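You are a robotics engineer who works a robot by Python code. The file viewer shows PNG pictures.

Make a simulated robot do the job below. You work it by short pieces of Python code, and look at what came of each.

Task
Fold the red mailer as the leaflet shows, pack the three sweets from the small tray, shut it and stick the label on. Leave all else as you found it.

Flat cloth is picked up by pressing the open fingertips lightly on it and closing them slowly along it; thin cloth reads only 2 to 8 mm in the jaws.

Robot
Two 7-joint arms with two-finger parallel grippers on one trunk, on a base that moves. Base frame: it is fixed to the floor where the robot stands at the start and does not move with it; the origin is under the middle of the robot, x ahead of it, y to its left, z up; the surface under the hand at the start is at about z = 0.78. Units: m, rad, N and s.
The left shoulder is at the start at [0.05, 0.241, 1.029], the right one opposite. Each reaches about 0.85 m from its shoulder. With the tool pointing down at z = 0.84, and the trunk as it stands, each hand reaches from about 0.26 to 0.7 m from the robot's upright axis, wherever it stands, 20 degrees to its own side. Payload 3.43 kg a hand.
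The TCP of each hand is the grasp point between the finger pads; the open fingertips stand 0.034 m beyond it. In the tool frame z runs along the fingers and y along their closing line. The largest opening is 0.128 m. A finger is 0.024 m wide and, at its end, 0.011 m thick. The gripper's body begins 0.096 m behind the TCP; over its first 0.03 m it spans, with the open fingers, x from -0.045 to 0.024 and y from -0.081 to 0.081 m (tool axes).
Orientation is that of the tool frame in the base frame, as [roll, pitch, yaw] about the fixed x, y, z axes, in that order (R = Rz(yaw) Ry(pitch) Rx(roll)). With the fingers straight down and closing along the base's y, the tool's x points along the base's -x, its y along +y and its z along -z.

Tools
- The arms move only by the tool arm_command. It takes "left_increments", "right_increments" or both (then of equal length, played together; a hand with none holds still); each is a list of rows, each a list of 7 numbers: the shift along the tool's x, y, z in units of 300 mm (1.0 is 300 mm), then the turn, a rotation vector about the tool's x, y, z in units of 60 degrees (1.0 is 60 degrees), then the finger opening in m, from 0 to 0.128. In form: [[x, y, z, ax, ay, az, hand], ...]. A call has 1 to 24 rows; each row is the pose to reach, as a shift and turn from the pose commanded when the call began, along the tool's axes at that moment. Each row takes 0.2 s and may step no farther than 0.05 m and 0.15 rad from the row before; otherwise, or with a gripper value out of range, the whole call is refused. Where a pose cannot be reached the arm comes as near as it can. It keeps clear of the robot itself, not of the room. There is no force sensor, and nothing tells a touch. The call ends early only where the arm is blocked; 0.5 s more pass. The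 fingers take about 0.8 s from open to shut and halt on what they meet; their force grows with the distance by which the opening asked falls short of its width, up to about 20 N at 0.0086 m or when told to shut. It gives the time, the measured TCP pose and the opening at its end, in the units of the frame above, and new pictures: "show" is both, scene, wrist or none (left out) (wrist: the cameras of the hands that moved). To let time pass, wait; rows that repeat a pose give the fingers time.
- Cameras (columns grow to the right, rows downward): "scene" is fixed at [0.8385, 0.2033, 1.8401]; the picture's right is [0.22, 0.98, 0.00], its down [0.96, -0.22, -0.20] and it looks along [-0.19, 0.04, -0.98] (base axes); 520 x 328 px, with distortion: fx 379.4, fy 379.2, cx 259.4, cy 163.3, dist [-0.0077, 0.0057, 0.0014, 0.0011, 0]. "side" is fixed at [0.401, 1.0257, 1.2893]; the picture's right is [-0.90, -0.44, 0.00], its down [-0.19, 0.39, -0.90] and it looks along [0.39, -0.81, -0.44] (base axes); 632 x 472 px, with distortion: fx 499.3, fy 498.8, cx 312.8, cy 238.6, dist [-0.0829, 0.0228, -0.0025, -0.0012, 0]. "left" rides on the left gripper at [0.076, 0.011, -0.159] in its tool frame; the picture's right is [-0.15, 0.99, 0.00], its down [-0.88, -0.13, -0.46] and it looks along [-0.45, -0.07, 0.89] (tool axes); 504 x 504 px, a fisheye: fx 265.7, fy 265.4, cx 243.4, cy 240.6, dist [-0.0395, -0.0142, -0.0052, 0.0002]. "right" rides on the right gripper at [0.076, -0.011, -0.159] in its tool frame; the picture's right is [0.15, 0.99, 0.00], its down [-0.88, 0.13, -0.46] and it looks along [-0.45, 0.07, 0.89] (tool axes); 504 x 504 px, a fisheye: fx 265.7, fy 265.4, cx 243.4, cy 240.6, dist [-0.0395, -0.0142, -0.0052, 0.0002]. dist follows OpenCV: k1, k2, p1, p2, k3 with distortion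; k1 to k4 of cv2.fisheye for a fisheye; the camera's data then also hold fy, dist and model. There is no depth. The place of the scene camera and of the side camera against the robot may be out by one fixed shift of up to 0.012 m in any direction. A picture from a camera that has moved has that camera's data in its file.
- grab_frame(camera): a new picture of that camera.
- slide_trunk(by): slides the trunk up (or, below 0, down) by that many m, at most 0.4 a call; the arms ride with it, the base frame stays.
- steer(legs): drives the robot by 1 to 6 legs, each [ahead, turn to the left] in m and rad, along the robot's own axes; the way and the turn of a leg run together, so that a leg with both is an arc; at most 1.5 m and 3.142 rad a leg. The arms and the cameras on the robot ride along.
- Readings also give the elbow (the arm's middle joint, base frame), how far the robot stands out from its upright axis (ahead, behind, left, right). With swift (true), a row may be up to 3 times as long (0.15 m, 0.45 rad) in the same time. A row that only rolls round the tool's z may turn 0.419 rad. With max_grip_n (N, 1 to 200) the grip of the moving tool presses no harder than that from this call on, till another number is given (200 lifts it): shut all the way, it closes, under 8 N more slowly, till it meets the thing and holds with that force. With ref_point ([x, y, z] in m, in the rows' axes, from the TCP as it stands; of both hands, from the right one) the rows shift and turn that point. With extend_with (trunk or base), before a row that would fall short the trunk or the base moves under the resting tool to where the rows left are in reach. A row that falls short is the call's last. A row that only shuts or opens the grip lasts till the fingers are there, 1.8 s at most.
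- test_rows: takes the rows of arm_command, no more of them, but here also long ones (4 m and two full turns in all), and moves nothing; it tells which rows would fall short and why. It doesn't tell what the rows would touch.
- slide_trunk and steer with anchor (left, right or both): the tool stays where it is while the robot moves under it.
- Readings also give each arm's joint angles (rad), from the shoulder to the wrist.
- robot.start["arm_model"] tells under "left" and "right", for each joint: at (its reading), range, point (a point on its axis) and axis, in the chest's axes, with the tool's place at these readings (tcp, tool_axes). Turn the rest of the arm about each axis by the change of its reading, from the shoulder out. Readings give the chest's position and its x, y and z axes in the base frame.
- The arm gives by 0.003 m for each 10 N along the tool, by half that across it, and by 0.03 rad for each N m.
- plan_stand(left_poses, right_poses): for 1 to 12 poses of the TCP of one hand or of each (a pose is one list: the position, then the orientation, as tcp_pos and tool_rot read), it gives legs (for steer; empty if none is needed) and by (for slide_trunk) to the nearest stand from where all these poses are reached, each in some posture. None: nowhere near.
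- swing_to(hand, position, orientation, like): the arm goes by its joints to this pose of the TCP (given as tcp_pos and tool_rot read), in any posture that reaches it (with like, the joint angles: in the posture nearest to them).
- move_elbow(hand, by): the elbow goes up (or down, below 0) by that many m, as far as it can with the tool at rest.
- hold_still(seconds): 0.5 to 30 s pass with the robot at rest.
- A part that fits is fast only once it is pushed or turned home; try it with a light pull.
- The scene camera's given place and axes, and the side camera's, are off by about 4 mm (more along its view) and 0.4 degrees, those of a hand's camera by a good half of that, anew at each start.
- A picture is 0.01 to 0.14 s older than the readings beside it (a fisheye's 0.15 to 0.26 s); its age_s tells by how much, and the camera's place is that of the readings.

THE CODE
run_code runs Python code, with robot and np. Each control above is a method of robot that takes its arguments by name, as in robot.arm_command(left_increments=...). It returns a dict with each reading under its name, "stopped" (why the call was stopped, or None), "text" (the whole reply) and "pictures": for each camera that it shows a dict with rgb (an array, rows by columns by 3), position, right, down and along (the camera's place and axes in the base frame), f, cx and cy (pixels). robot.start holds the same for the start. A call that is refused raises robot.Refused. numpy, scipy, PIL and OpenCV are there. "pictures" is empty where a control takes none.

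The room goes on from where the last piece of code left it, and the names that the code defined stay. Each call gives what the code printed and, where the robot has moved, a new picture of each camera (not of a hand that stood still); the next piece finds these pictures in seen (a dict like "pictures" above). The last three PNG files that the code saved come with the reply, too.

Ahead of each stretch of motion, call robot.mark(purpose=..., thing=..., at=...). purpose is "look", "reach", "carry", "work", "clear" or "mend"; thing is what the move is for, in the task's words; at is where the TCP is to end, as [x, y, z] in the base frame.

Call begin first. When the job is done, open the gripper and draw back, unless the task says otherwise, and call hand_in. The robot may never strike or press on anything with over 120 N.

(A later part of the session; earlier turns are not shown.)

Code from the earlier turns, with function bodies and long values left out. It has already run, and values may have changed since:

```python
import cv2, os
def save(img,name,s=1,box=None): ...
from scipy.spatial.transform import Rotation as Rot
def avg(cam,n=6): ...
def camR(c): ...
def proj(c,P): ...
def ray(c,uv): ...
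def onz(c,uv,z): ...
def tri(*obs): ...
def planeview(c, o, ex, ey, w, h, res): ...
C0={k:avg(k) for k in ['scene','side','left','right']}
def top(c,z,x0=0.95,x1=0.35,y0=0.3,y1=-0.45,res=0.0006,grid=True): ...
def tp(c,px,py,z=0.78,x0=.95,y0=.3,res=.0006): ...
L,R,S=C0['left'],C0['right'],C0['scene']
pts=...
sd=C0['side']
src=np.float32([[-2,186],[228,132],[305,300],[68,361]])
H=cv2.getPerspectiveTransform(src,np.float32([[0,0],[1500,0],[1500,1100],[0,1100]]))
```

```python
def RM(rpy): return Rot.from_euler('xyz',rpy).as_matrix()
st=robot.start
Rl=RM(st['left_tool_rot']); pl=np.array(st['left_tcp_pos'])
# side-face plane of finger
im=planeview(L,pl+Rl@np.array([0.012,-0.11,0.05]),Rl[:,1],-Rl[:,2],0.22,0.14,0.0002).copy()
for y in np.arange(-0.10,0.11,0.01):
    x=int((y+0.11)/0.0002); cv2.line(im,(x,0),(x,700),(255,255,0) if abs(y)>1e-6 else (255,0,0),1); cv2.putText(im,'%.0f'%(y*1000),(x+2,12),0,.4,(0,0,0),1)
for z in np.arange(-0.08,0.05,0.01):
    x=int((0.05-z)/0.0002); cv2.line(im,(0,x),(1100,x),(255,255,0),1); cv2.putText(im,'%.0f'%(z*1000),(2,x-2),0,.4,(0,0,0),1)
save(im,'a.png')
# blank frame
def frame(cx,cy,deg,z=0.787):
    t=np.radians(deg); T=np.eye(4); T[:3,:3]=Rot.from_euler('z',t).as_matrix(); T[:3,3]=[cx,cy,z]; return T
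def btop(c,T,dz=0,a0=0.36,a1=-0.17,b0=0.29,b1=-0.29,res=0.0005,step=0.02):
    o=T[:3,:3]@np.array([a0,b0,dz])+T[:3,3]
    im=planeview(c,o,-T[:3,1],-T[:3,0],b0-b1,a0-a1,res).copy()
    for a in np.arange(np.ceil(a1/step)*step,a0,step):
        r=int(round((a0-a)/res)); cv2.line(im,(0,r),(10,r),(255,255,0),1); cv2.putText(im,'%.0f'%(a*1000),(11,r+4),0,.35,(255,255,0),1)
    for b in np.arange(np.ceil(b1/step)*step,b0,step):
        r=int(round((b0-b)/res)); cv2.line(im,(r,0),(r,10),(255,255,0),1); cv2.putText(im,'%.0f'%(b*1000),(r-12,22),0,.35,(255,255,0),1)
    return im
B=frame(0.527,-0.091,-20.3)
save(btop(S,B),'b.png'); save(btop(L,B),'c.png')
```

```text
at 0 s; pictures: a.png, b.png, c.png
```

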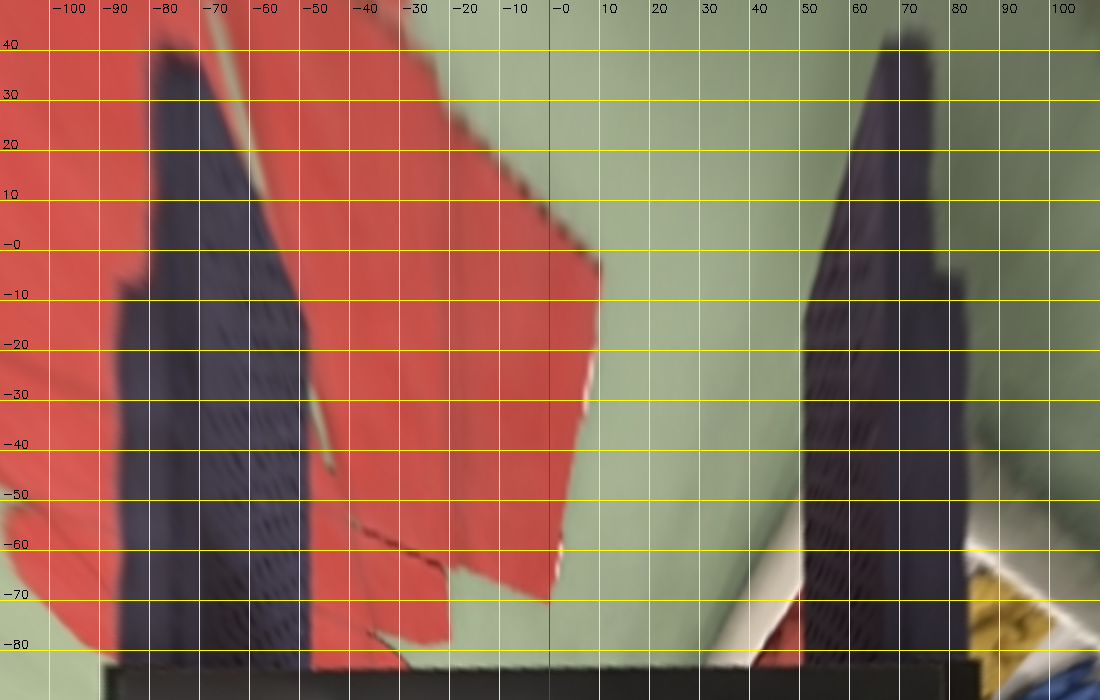

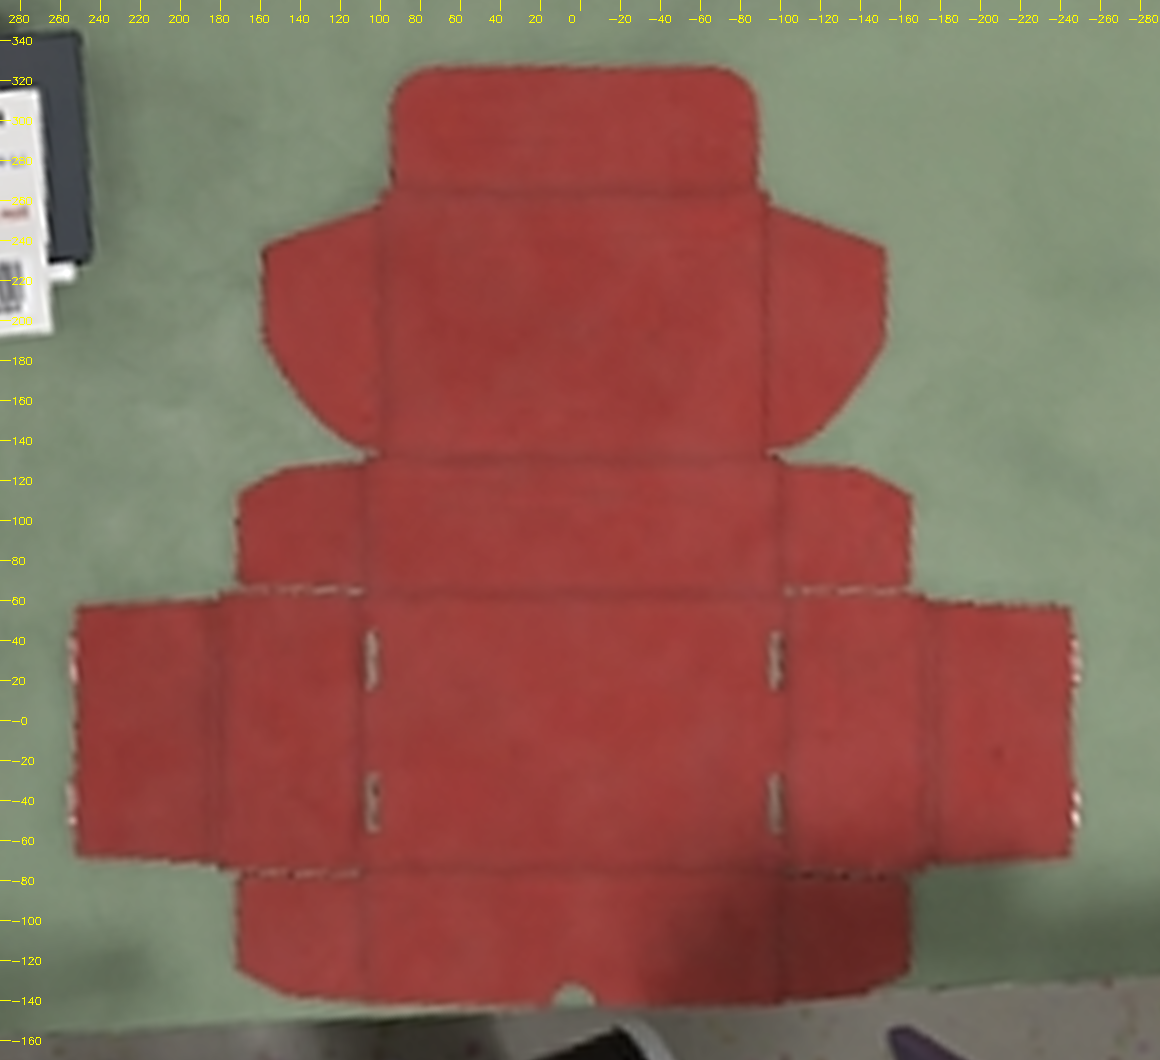

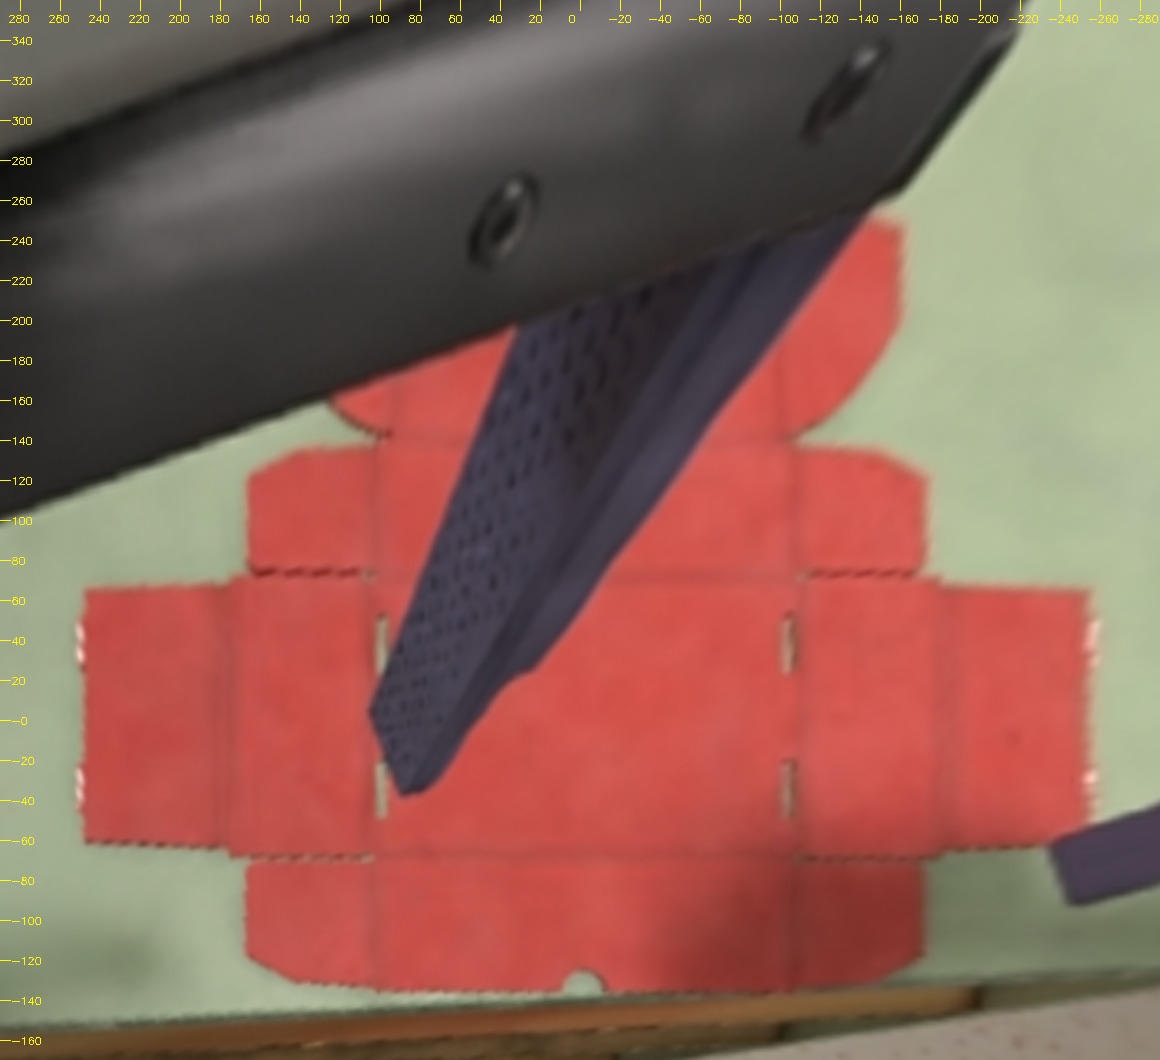

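```python
print(tri((L,(222,55)),(R,(375,108)),(S,(210,84))))
print(tri((L,(140,76)),(R,(288,85)),(S,(146,101))))
for p in [(222,55),(140,76)]: print(onz(L,p,0.08))
for p in [(375,108),(288,85)]: print(onz(R,p,0.08))
save(L['rgb'],'a.png',4,(40,0,400,180)); save(R['rgb'],'b.png',4,(170,0,504,240))
save(btop(R,B),'c.png')
```

```text
(array([0.19303353, 0.13461284, 0.38742542]), [array([ 2.7, -1.6]), array([0.5, 0.1]), array([-2.1,  1.5])])
(array([ 0.19900892, -0.12613356,  0.38221913]), [array([0.7, 0.1]), array([0.1, 0.1]), array([-0.6, -0.2])])
[0.1172771  0.11307688 0.08      ]
[ 0.12047354 -0.23912459  0.08      ]
[0.14392369 0.28949172 0.08      ]
[ 0.1532588 -0.0831337  0.08     ]
at 0 s; pictures: a.png, b.png, c.png
```

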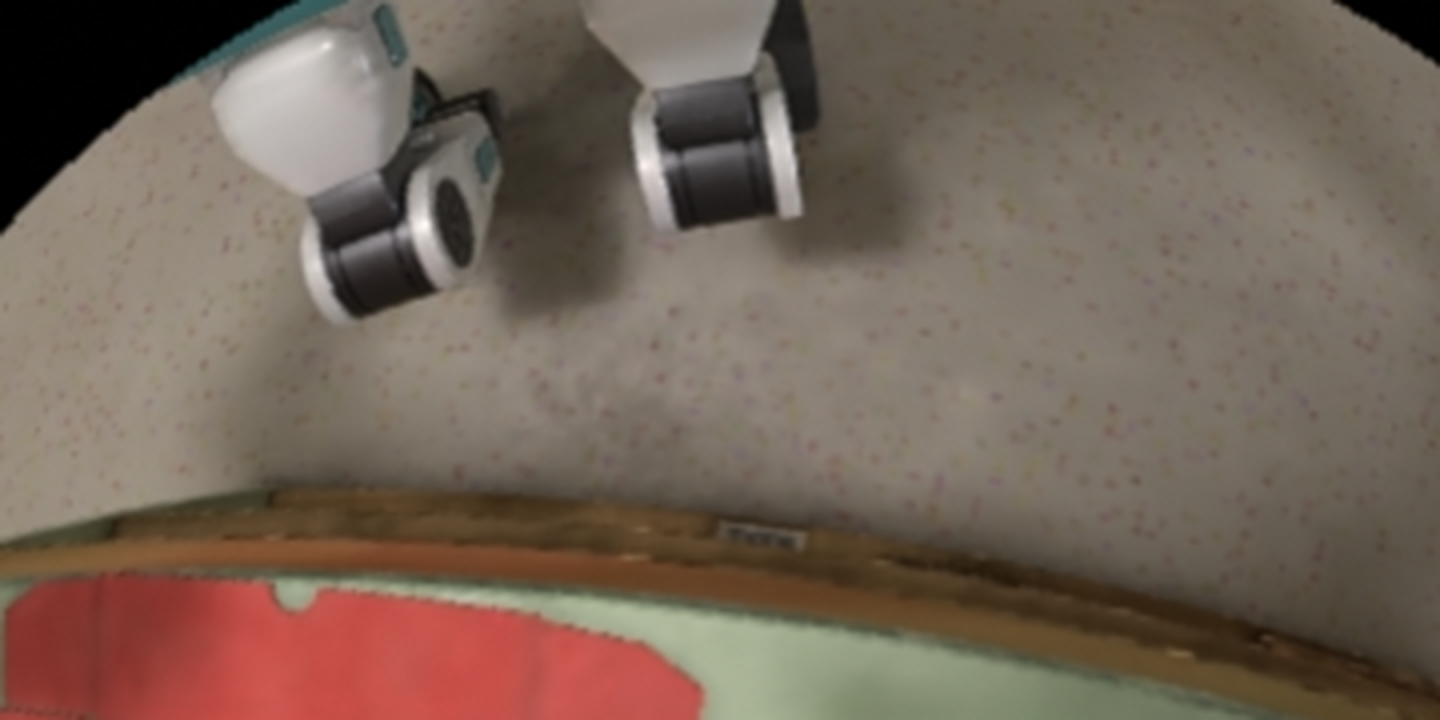

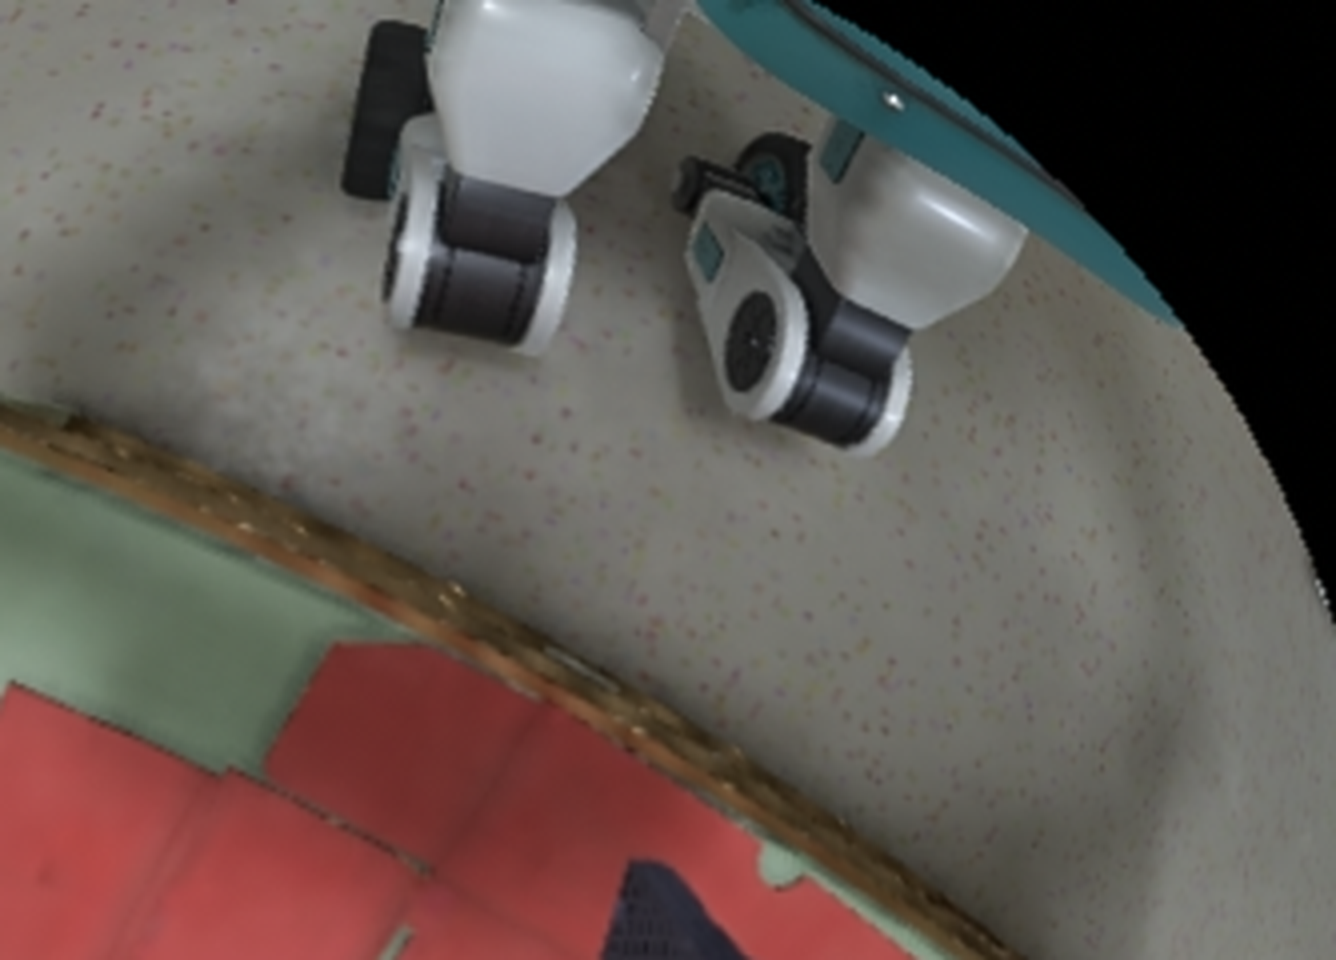

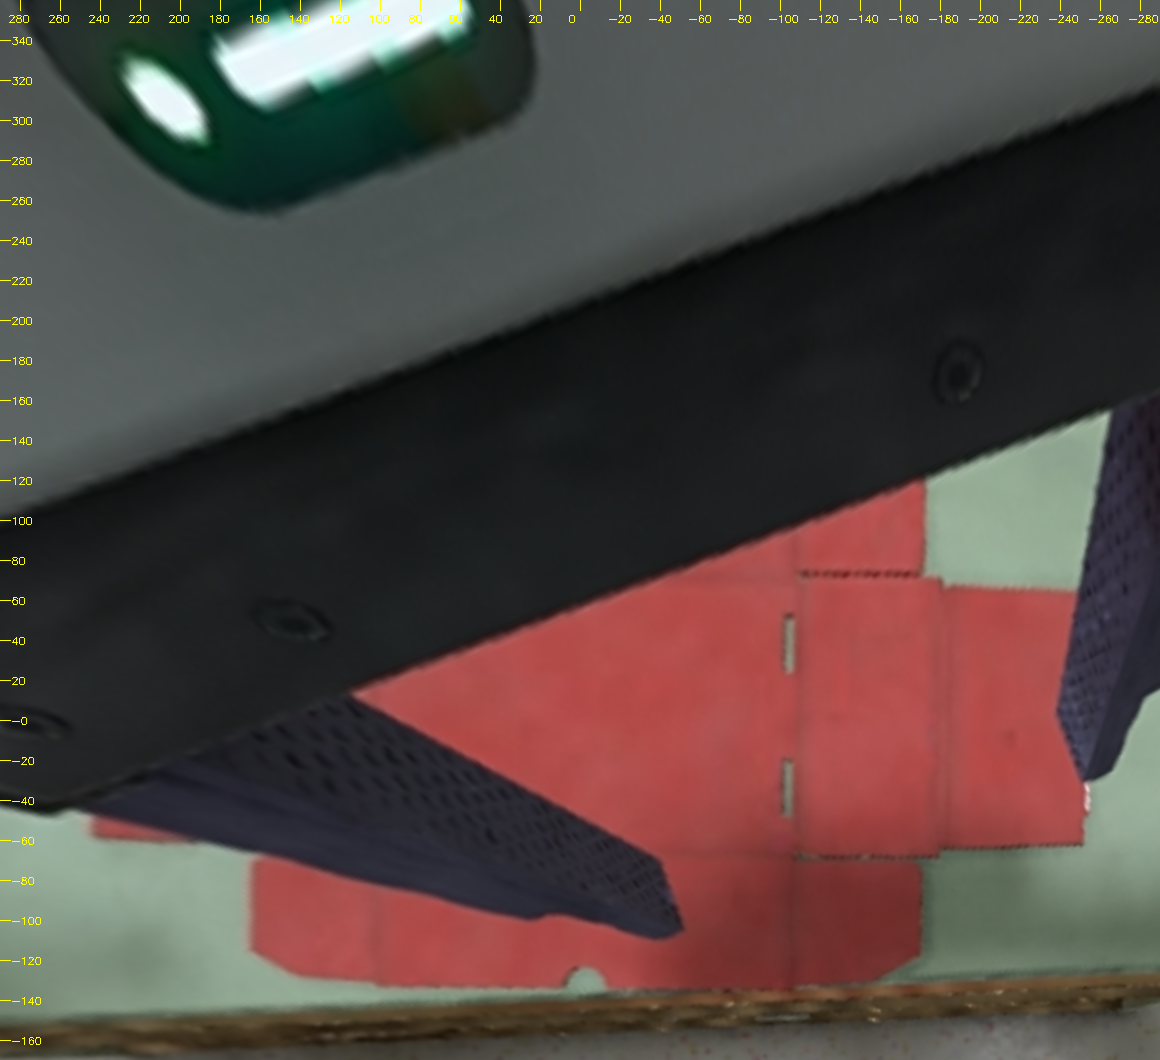

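```python
from scipy.optimize import least_squares
AM=robot.start['arm_model']
def T_(R=np.eye(3),p=(0,0,0)):
    T=np.eye(4);T[:3,:3]=R;T[:3,3]=p;return T
def rv(v):
    v=np.asarray(v,float);t=np.linalg.norm(v)
    if t<1e-12: return np.eye(3)
    k=v/t;K=np.array([[0,-k[2],k[1]],[k[2],0,-k[0]],[-k[1],k[0],0]])
    return np.eye(3)+np.sin(t)*K+(1-np.cos(t))*K@K
def lg(R): return Rot.from_matrix(R).as_rotvec()
def fk(h,q,full=False):
    m=AM[h];R=np.eye(3);p=np.zeros(3);pts=[];axs=[]
    for i in range(7):
        a=np.array(m['axis'][i]);a=a/np.linalg.norm(a);o=np.array(m['point'][i])
        pts.append(R@o+p);axs.append(R@a)
        Ri=rv(a*(q[i]-m['at'][i]));p=p+R@(o-Ri@o);R=R@Ri
    T=T_(R@np.array(m['tool_axes']).T,R@np.array(m['tcp'])+p)
    return (T,np.array(pts),np.array(axs)) if full else T
def ik(h,Tc,q0=None,it=80):
    rg=np.array(AM[h]['range']);q=np.array(AM[h]['at'] if q0 is None else q0,float)
    mid=np.array([0.9,0.7,-0.6,1.3,0,0.8,0])
    for i in range(it):
        T,P,A=fk(h,q,True)
        e=np.r_[Tc[:3,3]-T[:3,3],0.25*lg(Tc[:3,:3]@T[:3,:3].T)]
        J=np.vstack([np.cross(A,T[:3,3]-P).T,0.25*A.T])
        w=np.ones(7)
        for k in range(2):
            Jw=J*w;Ji=Jw.T@np.linalg.inv(Jw@Jw.T+1e-4*np.eye(6))
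            g=np.clip(rg[:,0]+.35-q,0,9)-np.clip(q-rg[:,1]+.35,0,9)
            dq=(Ji@e+(np.eye(7)-Ji@Jw)@(g*0.3 if i<it-10 else 0*g))*w
            w=np.where(((q<=rg[:,0]+1e-6)&(dq<0))|((q>=rg[:,1]-1e-6)&(dq>0)),0,w)
        s=np.abs(dq).max()
        q=np.clip(q+dq*min(1,0.3/(s+1e-9)),rg[:,0],rg[:,1])
    return q,np.linalg.norm(e)
B=frame(0.527+0.0025*0.938-0.0025*0.347,-0.091-0.0025*0.347-0.0025*0.938,-20.35,0.785)
print(B)
def ori(z,x):
    z=np.array(z,float);z/=np.linalg.norm(z);x=np.array(x,float);x=x-z*(x@z);x/=np.linalg.norm(x)
    return np.array([x,np.cross(z,x),z]).T
def tip(p,R,off=(0,0,0.034)):
    # pose (blank frame) whose tool point off lies at p (mm)
    return T_(R,np.array(p,float)/1000-R@np.array(off))
sn=lambda d:np.sin(np.radians(d)); cs=lambda d:np.cos(np.radians(d))
keys=[('left','front',tip((-73,60,0),ori((0,0,-1),(0,-1,0)))),
('left','lid',tip((269,20,0),ori((0,0,-1),(0,-1,0)))),
('left','lidtop',tip((-40,20,230),ori((0,0,-1),(0,-1,0)))),
('right','hold',tip((0,-200,0),ori((0,sn(25),-cs(25)),(0,1,0)))),
('right','side',tip((0,-190,0),ori((0,0,-1),(-1,0,0)))),
('right','side2',tip((0,-190,0),ori((0,0,-1),(1,0,0)))),
('right','roll',tip((0,-60,110),ori((0,0,-1),(-1,0,0)))),
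('right','roll2',tip((0,-60,110),ori((0,0,-1),(1,0,0)))),
('left','holdfloor',tip((0,40,0),ori((0,-sn(35),-cs(35)),(0,-1,0)))),]
for d in [0.40,0.44]:
  for zc in [1.12,1.2]:
    Ch=T_(np.eye(3),(-d,0,zc-0.785)); print('d',d,'zc',zc)
    for h,n,T in keys:
        q,e=ik(h,np.linalg.inv(Ch)@T,[0.9,0.7,-0.6,1.3,-1,1.5,0]);print('  ',h,n,np.round(q,2),round(e,4))
```

```text
[[ 0.93758582  0.34775398  0.          0.5284775 ]
 [-0.34775398  0.93758582 -0.         -0.0942125 ]
 [-0.          0.          1.          0.785     ]
 [ 0.          0.          0.          1.        ]]
d 0.4 zc 1.12
   left front [ 1.26  0.46 -1.49  2.1  -1.84  1.66  0.05] 0.0
   left lid [ 1.45 -0.29 -1.38  0.11 -1.82  1.42 -1.17] 0.0424
   left lidtop [ 2.01  0.31 -1.52  1.78 -1.12  1.66 -0.07] 0.0
   right hold [ 0.65  1.02 -0.73  1.98 -1.65  1.43 -0.84] 0.0
   right side [ 1.17  0.82 -1.31  2.02 -1.83  1.65 -1.99] 0.0
   right side2 [ 1.15  0.82 -1.29  2.02 -1.84  1.66  1.14] 0.0
   right roll [ 1.62  0.43 -1.49  1.86 -1.49  1.66 -1.71] 0.0
   right roll2 [ 1.62  0.43 -1.49  1.86 -1.49  1.66  1.43] 0.0
   left holdfloor [ 0.72  0.7  -0.9   1.97 -1.8   1.31 -0.59] 0.0
d 0.4 zc 1.2
   left front [ 0.97  0.45 -1.45  2.01 -2.12  1.66 -0.07] 0.0
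   left lid [ 1.31 -0.28 -1.43  0.12 -1.82  1.27 -1.17] 0.0519
   left lidtop [ 1.75  0.32 -1.48  1.89 -1.36  1.66  0.02] 0.0
   right hold [ 0.52  0.97 -0.8   1.86 -1.77  1.29 -0.95] 0.0
   right side [ 0.99  0.79 -1.34  1.92 -2.01  1.53 -2.05] 0.0
   right side2 [ 0.88  0.77 -1.21  1.92 -2.07  1.6   1.06] 0.0
   right roll [ 1.36  0.43 -1.45  1.87 -1.74  1.66 -1.73] 0.0
   right roll2 [ 1.36  0.43 -1.45  1.87 -1.74  1.66  1.42] 0.0
   left holdfloor [ 0.59  0.66 -0.95  1.83 -1.89  1.18 -0.74] 0.0
d 0.44 zc 1.12
   left front [ 1.26  0.45 -1.46  1.97 -1.84  1.66 -0.08] 0.0
   left lid [ 1.45 -0.28 -1.38  0.1  -1.82  1.38 -1.2 ] 0.0734
   left lidtop [ 2.01  0.28 -1.57  1.64 -1.14  1.66 -0.2 ] 0.0
   right hold [ 0.75  0.93 -0.78  1.82 -1.66  1.47 -0.9 ] 0.0
   right side [ 1.27  0.77 -1.4   1.85 -1.79  1.59 -2.08] 0.0
   right side2 [ 1.18  0.75 -1.28  1.85 -1.84  1.66  1.05] 0.0
   right roll [ 1.62  0.4  -1.5   1.7  -1.51  1.66 -1.83] 0.0
   right roll2 [ 1.62  0.4  -1.5   1.7  -1.51  1.66  1.31] 0.0
   left holdfloor [ 0.79  0.64 -0.91  1.81 -1.76  1.33 -0.68] 0.0
d 0.44 zc 1.2
   left front [ 0.97  0.42 -1.38  1.88 -2.11  1.66 -0.19] 0.0
   left lid [ 1.31 -0.27 -1.42  0.1  -1.83  1.25 -1.19] 0.0854
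   left lidtop [ 1.75  0.3  -1.5   1.75 -1.38  1.66 -0.11] 0.0
   right hold [ 0.63  0.88 -0.83  1.7  -1.75  1.33 -1.01] 0.0
   right side [ 1.1   0.73 -1.42  1.76 -1.94  1.47 -2.12] 0.0
   right side2 [ 0.95  0.7  -1.22  1.76 -2.04  1.58  0.97] 0.0
   right roll [ 1.36  0.39 -1.43  1.71 -1.75  1.66 -1.85] 0.0
   right roll2 [ 1.36  0.39 -1.43  1.71 -1.75  1.66  1.29] 0.0
   left holdfloor [ 0.66  0.6  -0.95  1.68 -1.84  1.2  -0.82] 0.0
at 0 s; pictures: none, as the robot has not moved
```

```python
ST=dict(robot.start)
cmd={};grip={'left':0.128,'right':0.128}
def meas(h,r=None):
    r=r or ST; return T_(RM(r[h+'_tool_rot']),r[h+'_tcp_pos'])
def upd(r):
    for k,v in r.items():
        if k not in('pictures',): ST[k]=v
    if r.get('stopped'): print('STOPPED',r['stopped'])
    return r
def sync(hs=('left','right')):
    for h in hs: cmd[h]=meas(h)
robot.mark(purpose='reach',thing='red mailer',at=[0.60,-0.04,1.10])
r=upd(robot.slide_trunk(by=0.10)); print(r['text'])
c=robot.grab_frame(camera='left')['pictures']['left'];c2=robot.grab_frame(camera='right')['pictures']['right']
save(c['rgb'],'a.png',2);save(c2['rgb'],'b.png',2)
```

```text
t: 1.7
left_tcp_pos: [0.4748, 0.1507, 1.1065]
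left_tool_rot: [3.141, 0.001, 3.141]
left_gripper_width: 0.1278
left_joint angles: [1.847, 0.494, -1.283, 1.442, -1.363, 2.011, -2.112]
left_elbow: [0.3198, 0.3717, 1.2125]
right_tcp_pos: [0.383, -0.2183, 1.0362]
right_tool_rot: [3.142, -0.001, -3.141]
right_gripper_width: 0.128
right_joint angles: [1.588, 0.848, -1.096, 1.997, -1.342, 2.007, -1.937]
right_elbow: [0.2668, -0.4614, 1.1437]
trunk travel left (down, up): [-0.3, 0.101]
robot x, y, heading: [0.0016, 0.0022, 0.0]
stands out: [0.523, 0.28, 0.442, 0.531]
chest position: [0.0001, 0.0003, 1.1275]
chest axes: [[1.0, 0.0, -0.0002], [0.0, 1.0, 0.0], [0.0002, 0.0, 1.0]]
at 2 s; pictures: scene, right, left, side, a.png, b.png
```

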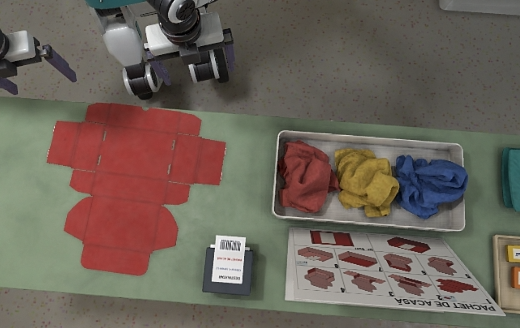

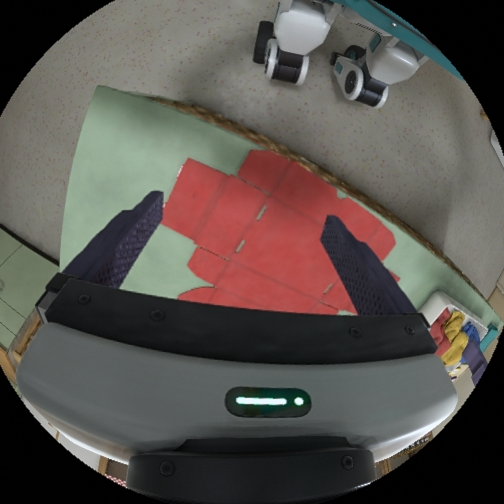

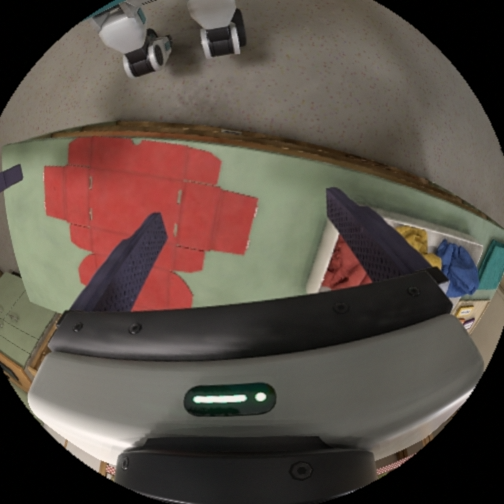

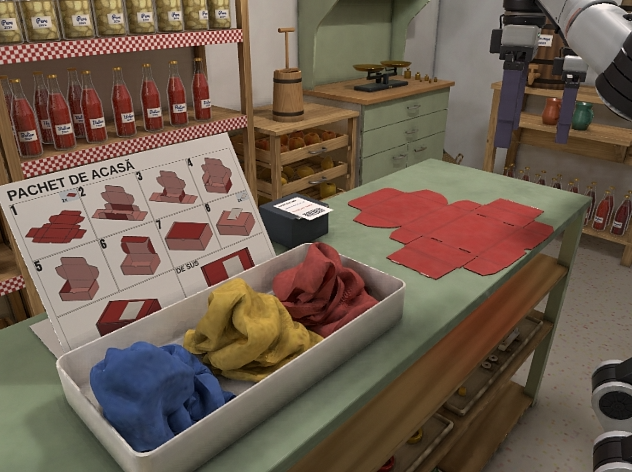

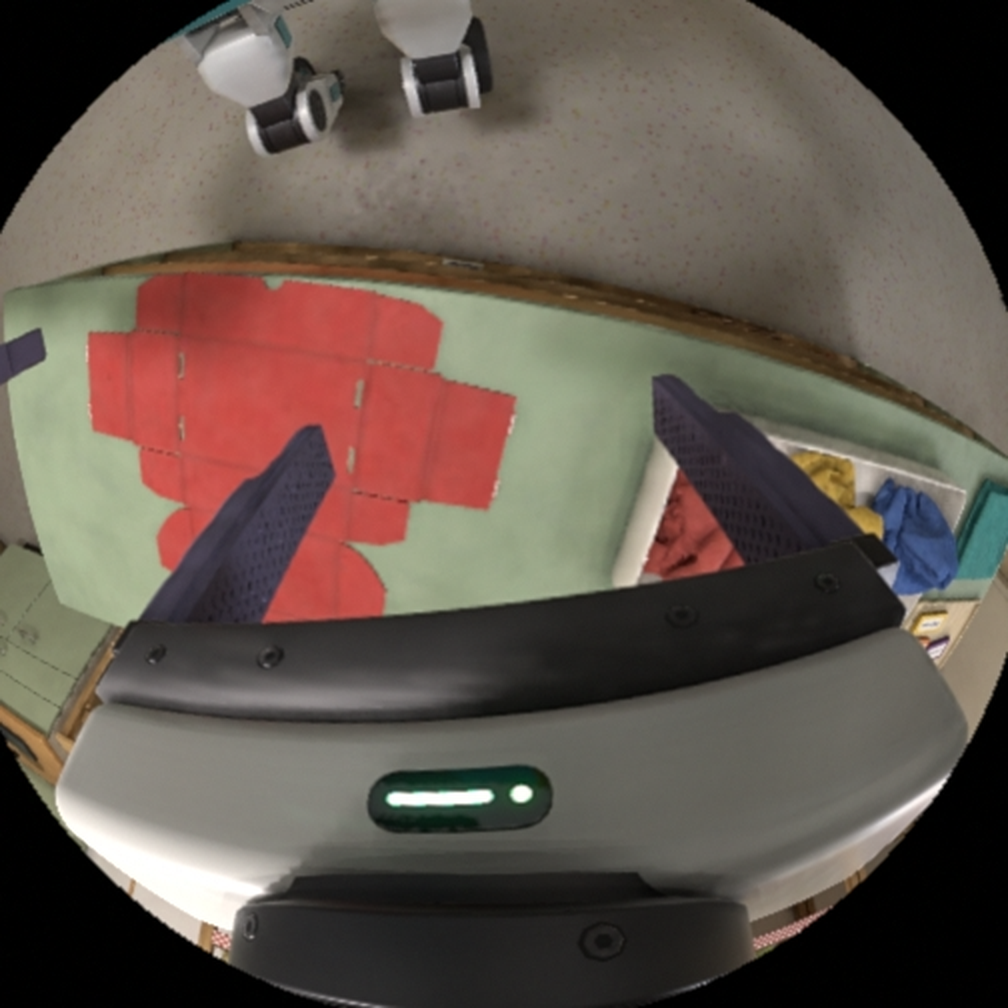

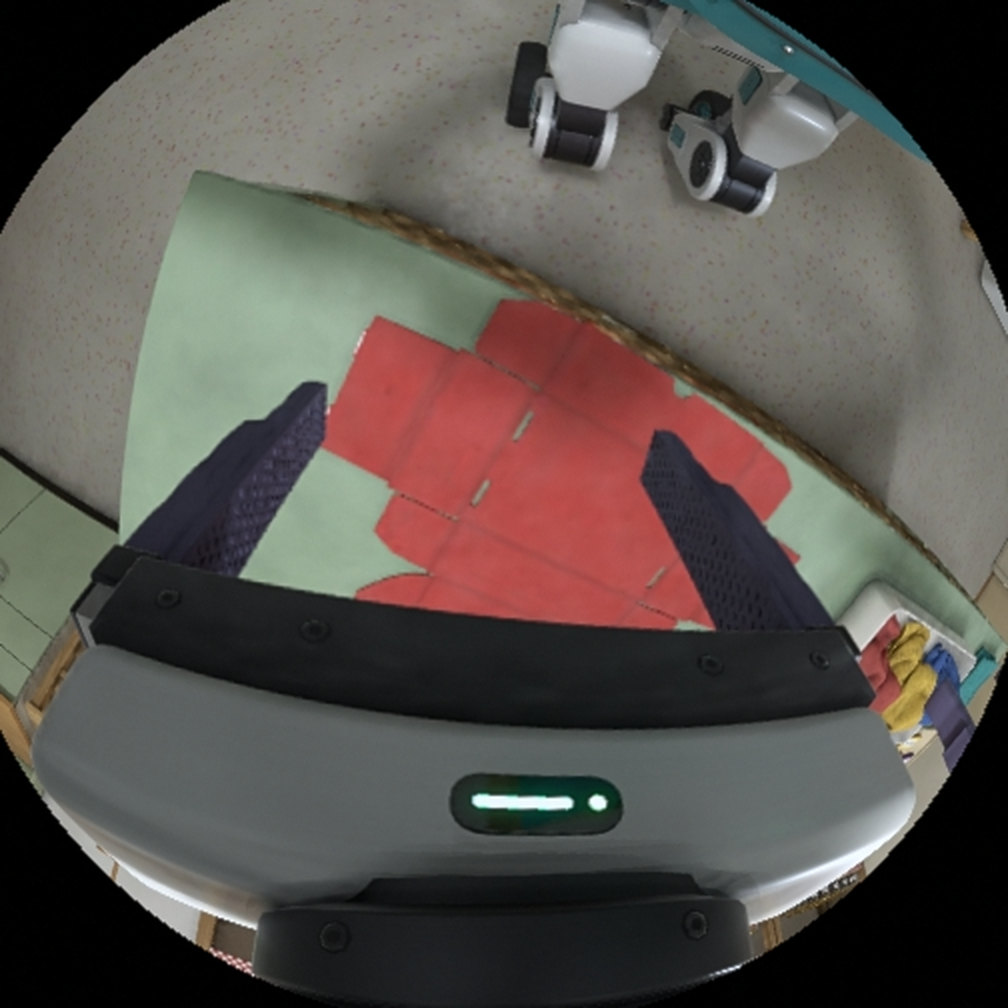

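```python
C1={k:avg(k,3) for k in ['scene','side','left','right']}
print(tri((C1['left'],(221,55)),(C1['right'],(365,104))),tri((C1['left'],(143,74)),(C1['right'],(286,82))))
r=upd(robot.steer(legs=[[0.15,-0.355]])); print(r['text'])
```

```text
(array([0.18400375, 0.12299555, 0.43708742]), [array([-0. ,  0.3]), array([ 0.1, -0.2])]) (array([ 0.18655498, -0.12699506,  0.44865869]), [array([-0. ,  0.2]), array([ 0.1, -0.2])])
STOPPED stopped in leg 1: the robot was blocked (the scanner: something stands in the base's way); the commanded pose is now the measured one
t: 7.5
left_tcp_pos: [0.6138, 0.0019, 1.1073]
left_tool_rot: [-3.141, 0.0, 2.87]
left_gripper_width: 0.1278
left_joint angles: [1.848, 0.494, -1.281, 1.44, -1.363, 2.012, -2.112]
left_elbow: [0.5248, 0.256, 1.2107]
right_tcp_pos: [0.4265, -0.3269, 1.0373]
right_tool_rot: [-3.142, -0.001, 2.871]
right_gripper_width: 0.128
right_joint angles: [1.59, 0.846, -1.094, 1.995, -1.34, 2.009, -1.937]
right_elbow: [0.2495, -0.531, 1.1432]
trunk travel left (down, up): [-0.3, 0.101]
robot x, y, heading: [0.1149, -0.0175, -0.267]
stands out: [0.522, 0.28, 0.441, 0.531]
chest position: [0.1157, -0.0158, 1.1287]
chest axes: [[0.9632, -0.2689, 0.0], [0.2689, 0.9632, 0.0], [0.0, 0.0, 1.0]]
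stopped in leg 1: the robot was blocked (the scanner: something stands in the base's way); the commanded pose is now the measured one
at 8 s; pictures: scene, right, left, side
```

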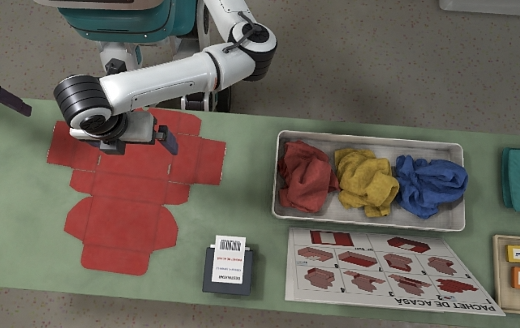

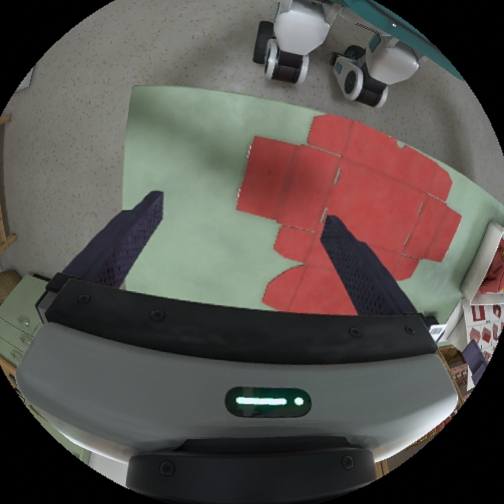

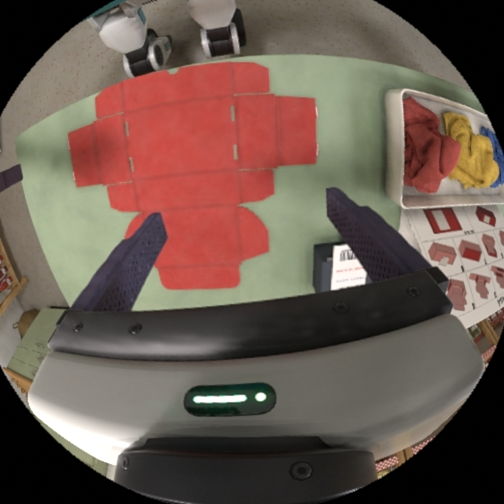

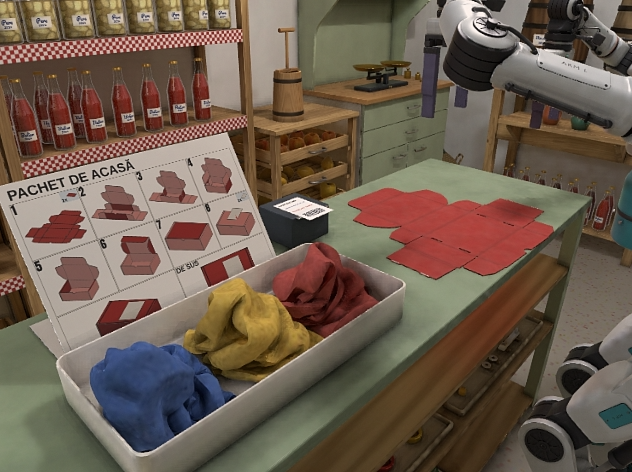

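```python
sync()
C2={k:avg(k,4) for k in ['scene','side','left','right']}
def mir(p,sa=1,sb=1): return [(a*sa,b*sb) for a,b in p]
ear=[(72,103.5),(72,168.5),(119,168.5),(132,146),(135,103.5)]
wing=[(141,96),(143,106),(152,122),(172,140),(197,156),(243,156),(263,96)]
tuck=[(271,-92),(313,-92),(327,-86),(333,-72),(333,72),(327,86),(313,92),(271,92)]
# straight outline edges: (p0,p1,outward normal, group)
E=[((-137,-100),(-137,-15),(-1,0),0),((-137,15),(-137,100),(-1,0),0),((333,-68),(333,68),(1,0),1)]
for s in(1,-1):
    E+=[((-76,168.5*s),(-115,168.5*s),(0,s),2),((76,168.5*s),(115,168.5*s),(0,s),2),((201,156*s),(239,156*s),(0,s),3),((278,92*s),(310,92*s),(0,s),4),
        ((-16,249*s),(16,249*s),(0,s),5),((65,188*s),(63,245*s),(1,0),6),((-65,188*s),(-63,245*s),(-1,0),6)]
def adj(c,d):
    c=dict(c);Rc=camR(c);c['position']=c['position']+Rc.T@d[:3];Rn=rv(d[3:6])@Rc
    c['right'],c['down'],c['along']=Rn;return c
from scipy.ndimage import map_coordinates
def redness(c):
    f=c['rgb'].astype(float);return f[...,0]-f[...,1]
def edgeobs(c,T):
    rd=redness(c);out=[]
    for p0,p1,n,g in E:
        for t in np.linspace(0,1,max(3,int(np.hypot(p1[0]-p0[0],p1[1]-p0[1])/6))):
            p=np.r_[np.array(p0)*(1-t)+np.array(p1)*t,0]/1000;nn=np.r_[n,0]
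            s=np.linspace(-0.011,0.011,89);uv=proj(c,(p+s[:,None]*nn)@T[:3,:3].T+T[:3,3])
            v=map_coordinates(rd,[uv[:,1],uv[:,0]],order=1);gg=map_coordinates(c['rgb'][...,1].astype(float),[uv[:,1],uv[:,0]],order=1)
            if v[:8].min()<50 or v[-8:].max()>-5 or gg[-8:].min()<70: continue
            m=(v[:8].mean()+v[-8:].mean())/2;i=np.argmax(v<m);f=(v[i-1]-m)/(v[i-1]-v[i])
            out.append((p,nn,g,uv[i-1]*(1-f)+uv[i]*f))
    return out
views=[(k,Cs[k]) for Cs in(C0,C1,C2) for k in('left','right')]+[('scene',C1['scene']),('side',C1['side'])]
names=['left','right','scene','side']
x=np.zeros(4+24+7);x[:4]=[B[0,3],B[1,3],-20.35,0.787];x[4+12:4+15]=0
def unpack(x): return frame(x[0],x[1],x[2],x[3]),{k:x[4+6*i:10+6*i] for i,k in enumerate(names)},x[28:]
for itn in range(3):
    T,dc,off=unpack(x);obs=[edgeobs(adj(c,dc[k]),T) for k,c in views]
    def res(x):
        T,dc,off=unpack(x);out=[]
        for (k,c),ob in zip(views,obs):
            if not ob: continue
            c=adj(c,dc[k]);p=np.array([o[0]+o[1]*off[o[2]] for o in ob]);n=np.array([o[1] for o in ob]);t=np.c_[-n[:,1],n[:,0],n[:,2]]
            u=proj(c,p@T[:3,:3].T+T[:3,3]);u2=proj(c,(p+.001*t)@T[:3,:3].T+T[:3,3]);d=u2-u;d/=np.linalg.norm(d,axis=1)[:,None]
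            e=np.array([o[3] for o in ob])-u;out.append((e[:,0]*d[:,1]-e[:,1]*d[:,0])/1.0)
        for k in names: out.append(dc[k]/(np.array([.0015]*3+[.003]*3) if k in('left','right') else np.array([.007]*3+[.005]*3)))
        out.append(off/0.002);return np.concatenate(out)
    s=least_squares(res,x,loss='soft_l1',x_scale=np.r_[.001,.001,.1,.001,[.001]*31]);x=s.x
    print([len(o) for o in obs],np.std(s.fun))
T,DC,off=unpack(x);print(np.round(x[:4],4),np.round(off*1000,1));print({k:np.round(v*1000,1) for k,v in DC.items()})
cov=np.linalg.inv(s.jac.T@s.jac);print(np.sqrt(np.diag(cov))[:4])
save(btop(adj(C2['left'],DC['left']),T),'a.png')
```

```text
[57, 34, 80, 46, 108, 75, 34, 33] 0.3509543928877403
[52, 34, 80, 44, 108, 76, 114, 59] 0.31027481149554076
[51, 34, 80, 44, 107, 76, 114, 40] 0.31417578739102364
[  0.5275  -0.0924 -20.5417   0.7871] [ 0.6  1.1  0.2  0.1 -0.   0.6  0.4]
{'left': array([ 0.1, -0.7,  0.3, -0.2,  0.7, -0.7]), 'right': array([ 0.2, -0.6, -1.2, -0.7, -2.9, -0.2]), 'scene': array([-2.9,  4.2, -4.6,  2.5,  1.1, -1.9]), 'side': array([-2.9,  1.1,  4.2,  1.6,  2. ,  1.1])}
[0.00127929 0.00109422 0.10138899 0.00158968]
at 8 s; pictures: a.png
```

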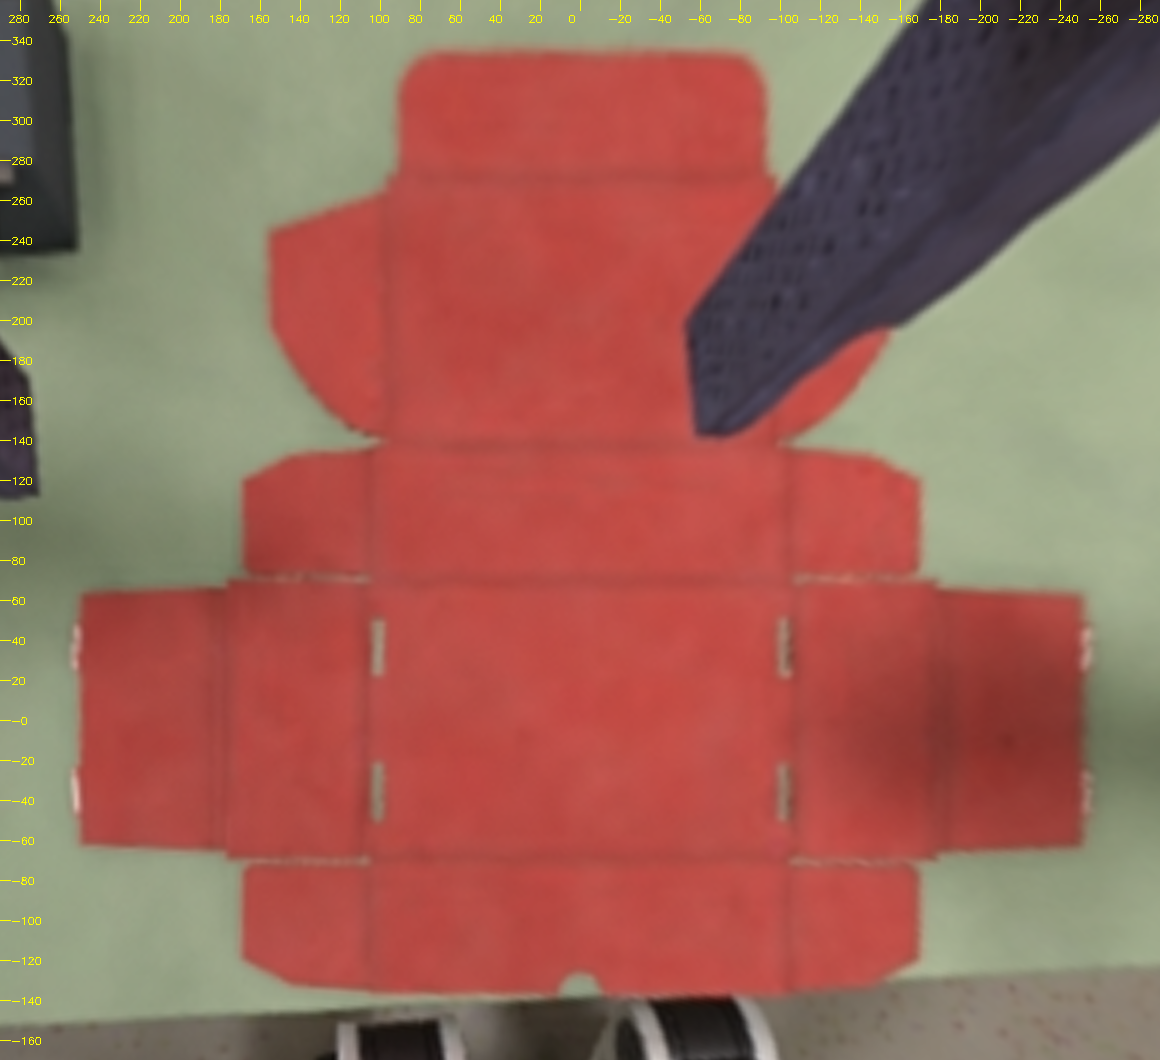

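```python
from scipy.interpolate import PchipInterpolator, CubicSpline
from scipy.spatial.transform import RotationSpline, Slerp
B=frame(x[0],x[1],x[2],0.785)   # z=0 is the table top (guess), blank about 2 mm thick
inv=np.linalg.inv
def cam(k,n=1): return adj(avg(k,n),DC[k])
def rowof(T0,T,w):
    D=inv(T0)@T; return list(map(float,np.r_[D[:3,3]/0.3,lg(D[:3,:3])/(np.pi/3),np.clip(w,0,0.128)]))
def path(h,vias,v=0.036,w=0.12,n=None,start=None,ease=True):
    # vias: list of (T in base frame, opening); smooth path from the commanded pose
    P=[start or (cmd[h],grip[h])]+list(vias)
    pos=np.array([p[0][:3,3] for p in P]);Rs=[p[0][:3,:3] for p in P];g=np.array([p[1] for p in P])
    d=[max(np.linalg.norm(pos[i+1]-pos[i])/v,np.linalg.norm(lg(Rs[i].T@Rs[i+1]))/w,abs(g[i+1]-g[i])/0.035,0.3) for i in range(len(P)-1)]
    s=np.r_[0,np.cumsum(d)];fp=PchipInterpolator(s,pos);fg=PchipInterpolator(s,g);fr=Slerp(s,Rot.from_matrix(Rs))
    N=n or int(np.ceil(s[-1]*(1.15 if ease else 1)))
    while True:
        u=np.arange(1,N+1)/N
        if ease: u=u-0.5*np.sin(2*np.pi*u)/(2*np.pi)*(0.5)
        t=np.clip(u*s[-1],0,s[-1]);out=[(T_(fr(ti).as_matrix(),fp(ti)),float(fg(ti))) for ti in t]
        q=[P[0]]+out
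        if all(np.linalg.norm(a[0][:3,3]-b[0][:3,3])<0.0485 and np.linalg.norm(lg(a[0][:3,:3].T@b[0][:3,:3]))<0.145 for a,b in zip(q,q[1:])): return out
        N+=1
def both(lv,rv_,**k):
    n=max(len(path('left',lv,**k)),len(path('right',rv_,**k)))
    return dict(left=path('left',lv,n=n,**k),right=path('right',rv_,n=n,**k))
def test(**seq):
    n=max(len(s) for s in seq.values());idx=np.unique(np.round(np.linspace(0,n-1,min(n,24))).astype(int))
    a={h+'_increments':[rowof(cmd[h],*s[min(i,len(s)-1)]) for i in idx] for h,s in seq.items()}
    r=robot.test_rows(**a);print('TEST',n,r['text']);return r
def rep(hs=('left','right')):
    for h in hs:
        M=meas(h);e=B[:3,:3].T@(M[:3,3]-cmd[h][:3,3])*1000
        print(h,'tcp',np.round((inv(B)@M)[:3,3]*1000,1),'err',np.round(e,1),'rot',np.round(np.degrees(B[:3,:3].T@lg(M[:3,:3]@cmd[h][:3,:3].T)),1),'w',ST[h+'_gripper_width'],'q',np.round(ST[h+'_joint angles'],2),'elb',np.round((inv(B)@np.r_[ST[h+'_elbow'],1])[:3]*1000))
def go(show=None,grip_n=None,**seq):
    n=max(len(s) for s in seq.values());k=int(np.ceil(n/24));cut=np.round(np.linspace(0,n,k+1)).astype(int)
    for i0,i1 in zip(cut,cut[1:]):
        a={h+'_increments':[rowof(cmd[h],*s[min(i,len(s)-1)]) for i in range(i0,i1)] for h,s in seq.items()}
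        if grip_n: a['max_grip_n']=grip_n
        if show and i1==n: a['show']=show
        r=upd(robot.arm_command(**a))
        for h,s in seq.items(): cmd[h],grip[h]=s[min(i1-1,len(s)-1)]
        if r['stopped'] or 'short' in r['text']:
            print(r['text']);rep();raise RuntimeError('call ended early')
    rep(tuple(seq));return r
def W(p,R,off=(0,0,34)): return B@tip(p,R,np.array(off)/1000)
def mark(pur,thing,T): robot.mark(purpose=pur,thing=thing,at=[round(float(v),3) for v in T[:3,3]])
Ry=lambda d:rv([0,np.radians(d),0]);Rx=lambda d:rv([np.radians(d),0,0]);Rz=lambda d:rv([0,0,np.radians(d)])
DN={'left':ori((0,0,-1),(0,-1,0)),'right':ori((0,0,-1),(0,1,0))}   # closing along a, camera inward
RH=Rx(-55)@DN['left'];print(RH)
def holdL(z,a=0,b=70): return W((a,b,z),RH,(-12,0,34))
RF=Ry(-10)@Rx(15)@DN['right'];print(RF)
wF=0.11
def frontR(a,z,b=-80): return W((a,b,z),RF,(0,-wF*500,34))
sq=both([(W((20,110,90),Rx(-45)@DN['left']),0.05),(holdL(14),0.02)],[(frontR(-140,90,-130),wF),(frontR(-146,18),wF)])
test(**sq)
```

```text
[[ 0.         -1.          0.        ]
 [-0.57357644  0.         -0.81915204]
 [ 0.81915204  0.         -0.57357644]]
[[-0.04494346  0.98480775  0.16773126]
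 [ 0.96592583  0.          0.25881905]
 [ 0.254887    0.17364818 -0.95125124]]
TEST 19 every row is in reach
at 8 s; pictures: scene, side
```

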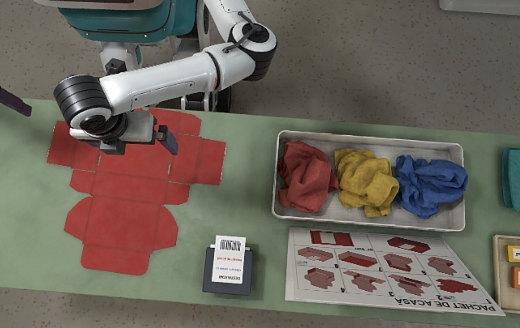

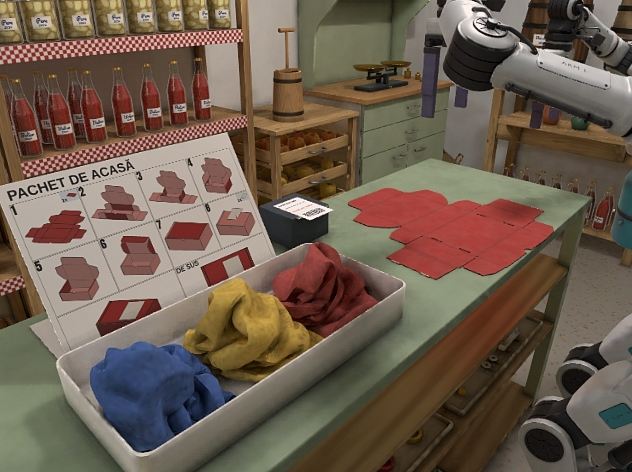

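```python
mark('reach','red mailer: floor and front wall',sq['right'][-1][0])
r=go(**sq)
```

```text
left tcp [-0.3 91.9 46.5] err [-0.3  0.9  3.2] rot [ 0.4 -0.  -0.1] w 0.0202 q [ 1.23  1.02 -1.64  1.7  -0.77  0.86 -1.49] elb [-237.  440.  282.]
right tcp [-98.8 -87.9  59.7] err [-1.2  0.9 -0.2] rot [-0.  -0.1 -0.2] w 0.1109 q [ 1.41  0.58 -1.67  2.38 -2.06  1.35  0.33] elb [ -65. -443.  303.]
at 12 s; pictures: scene, right, left, side
```

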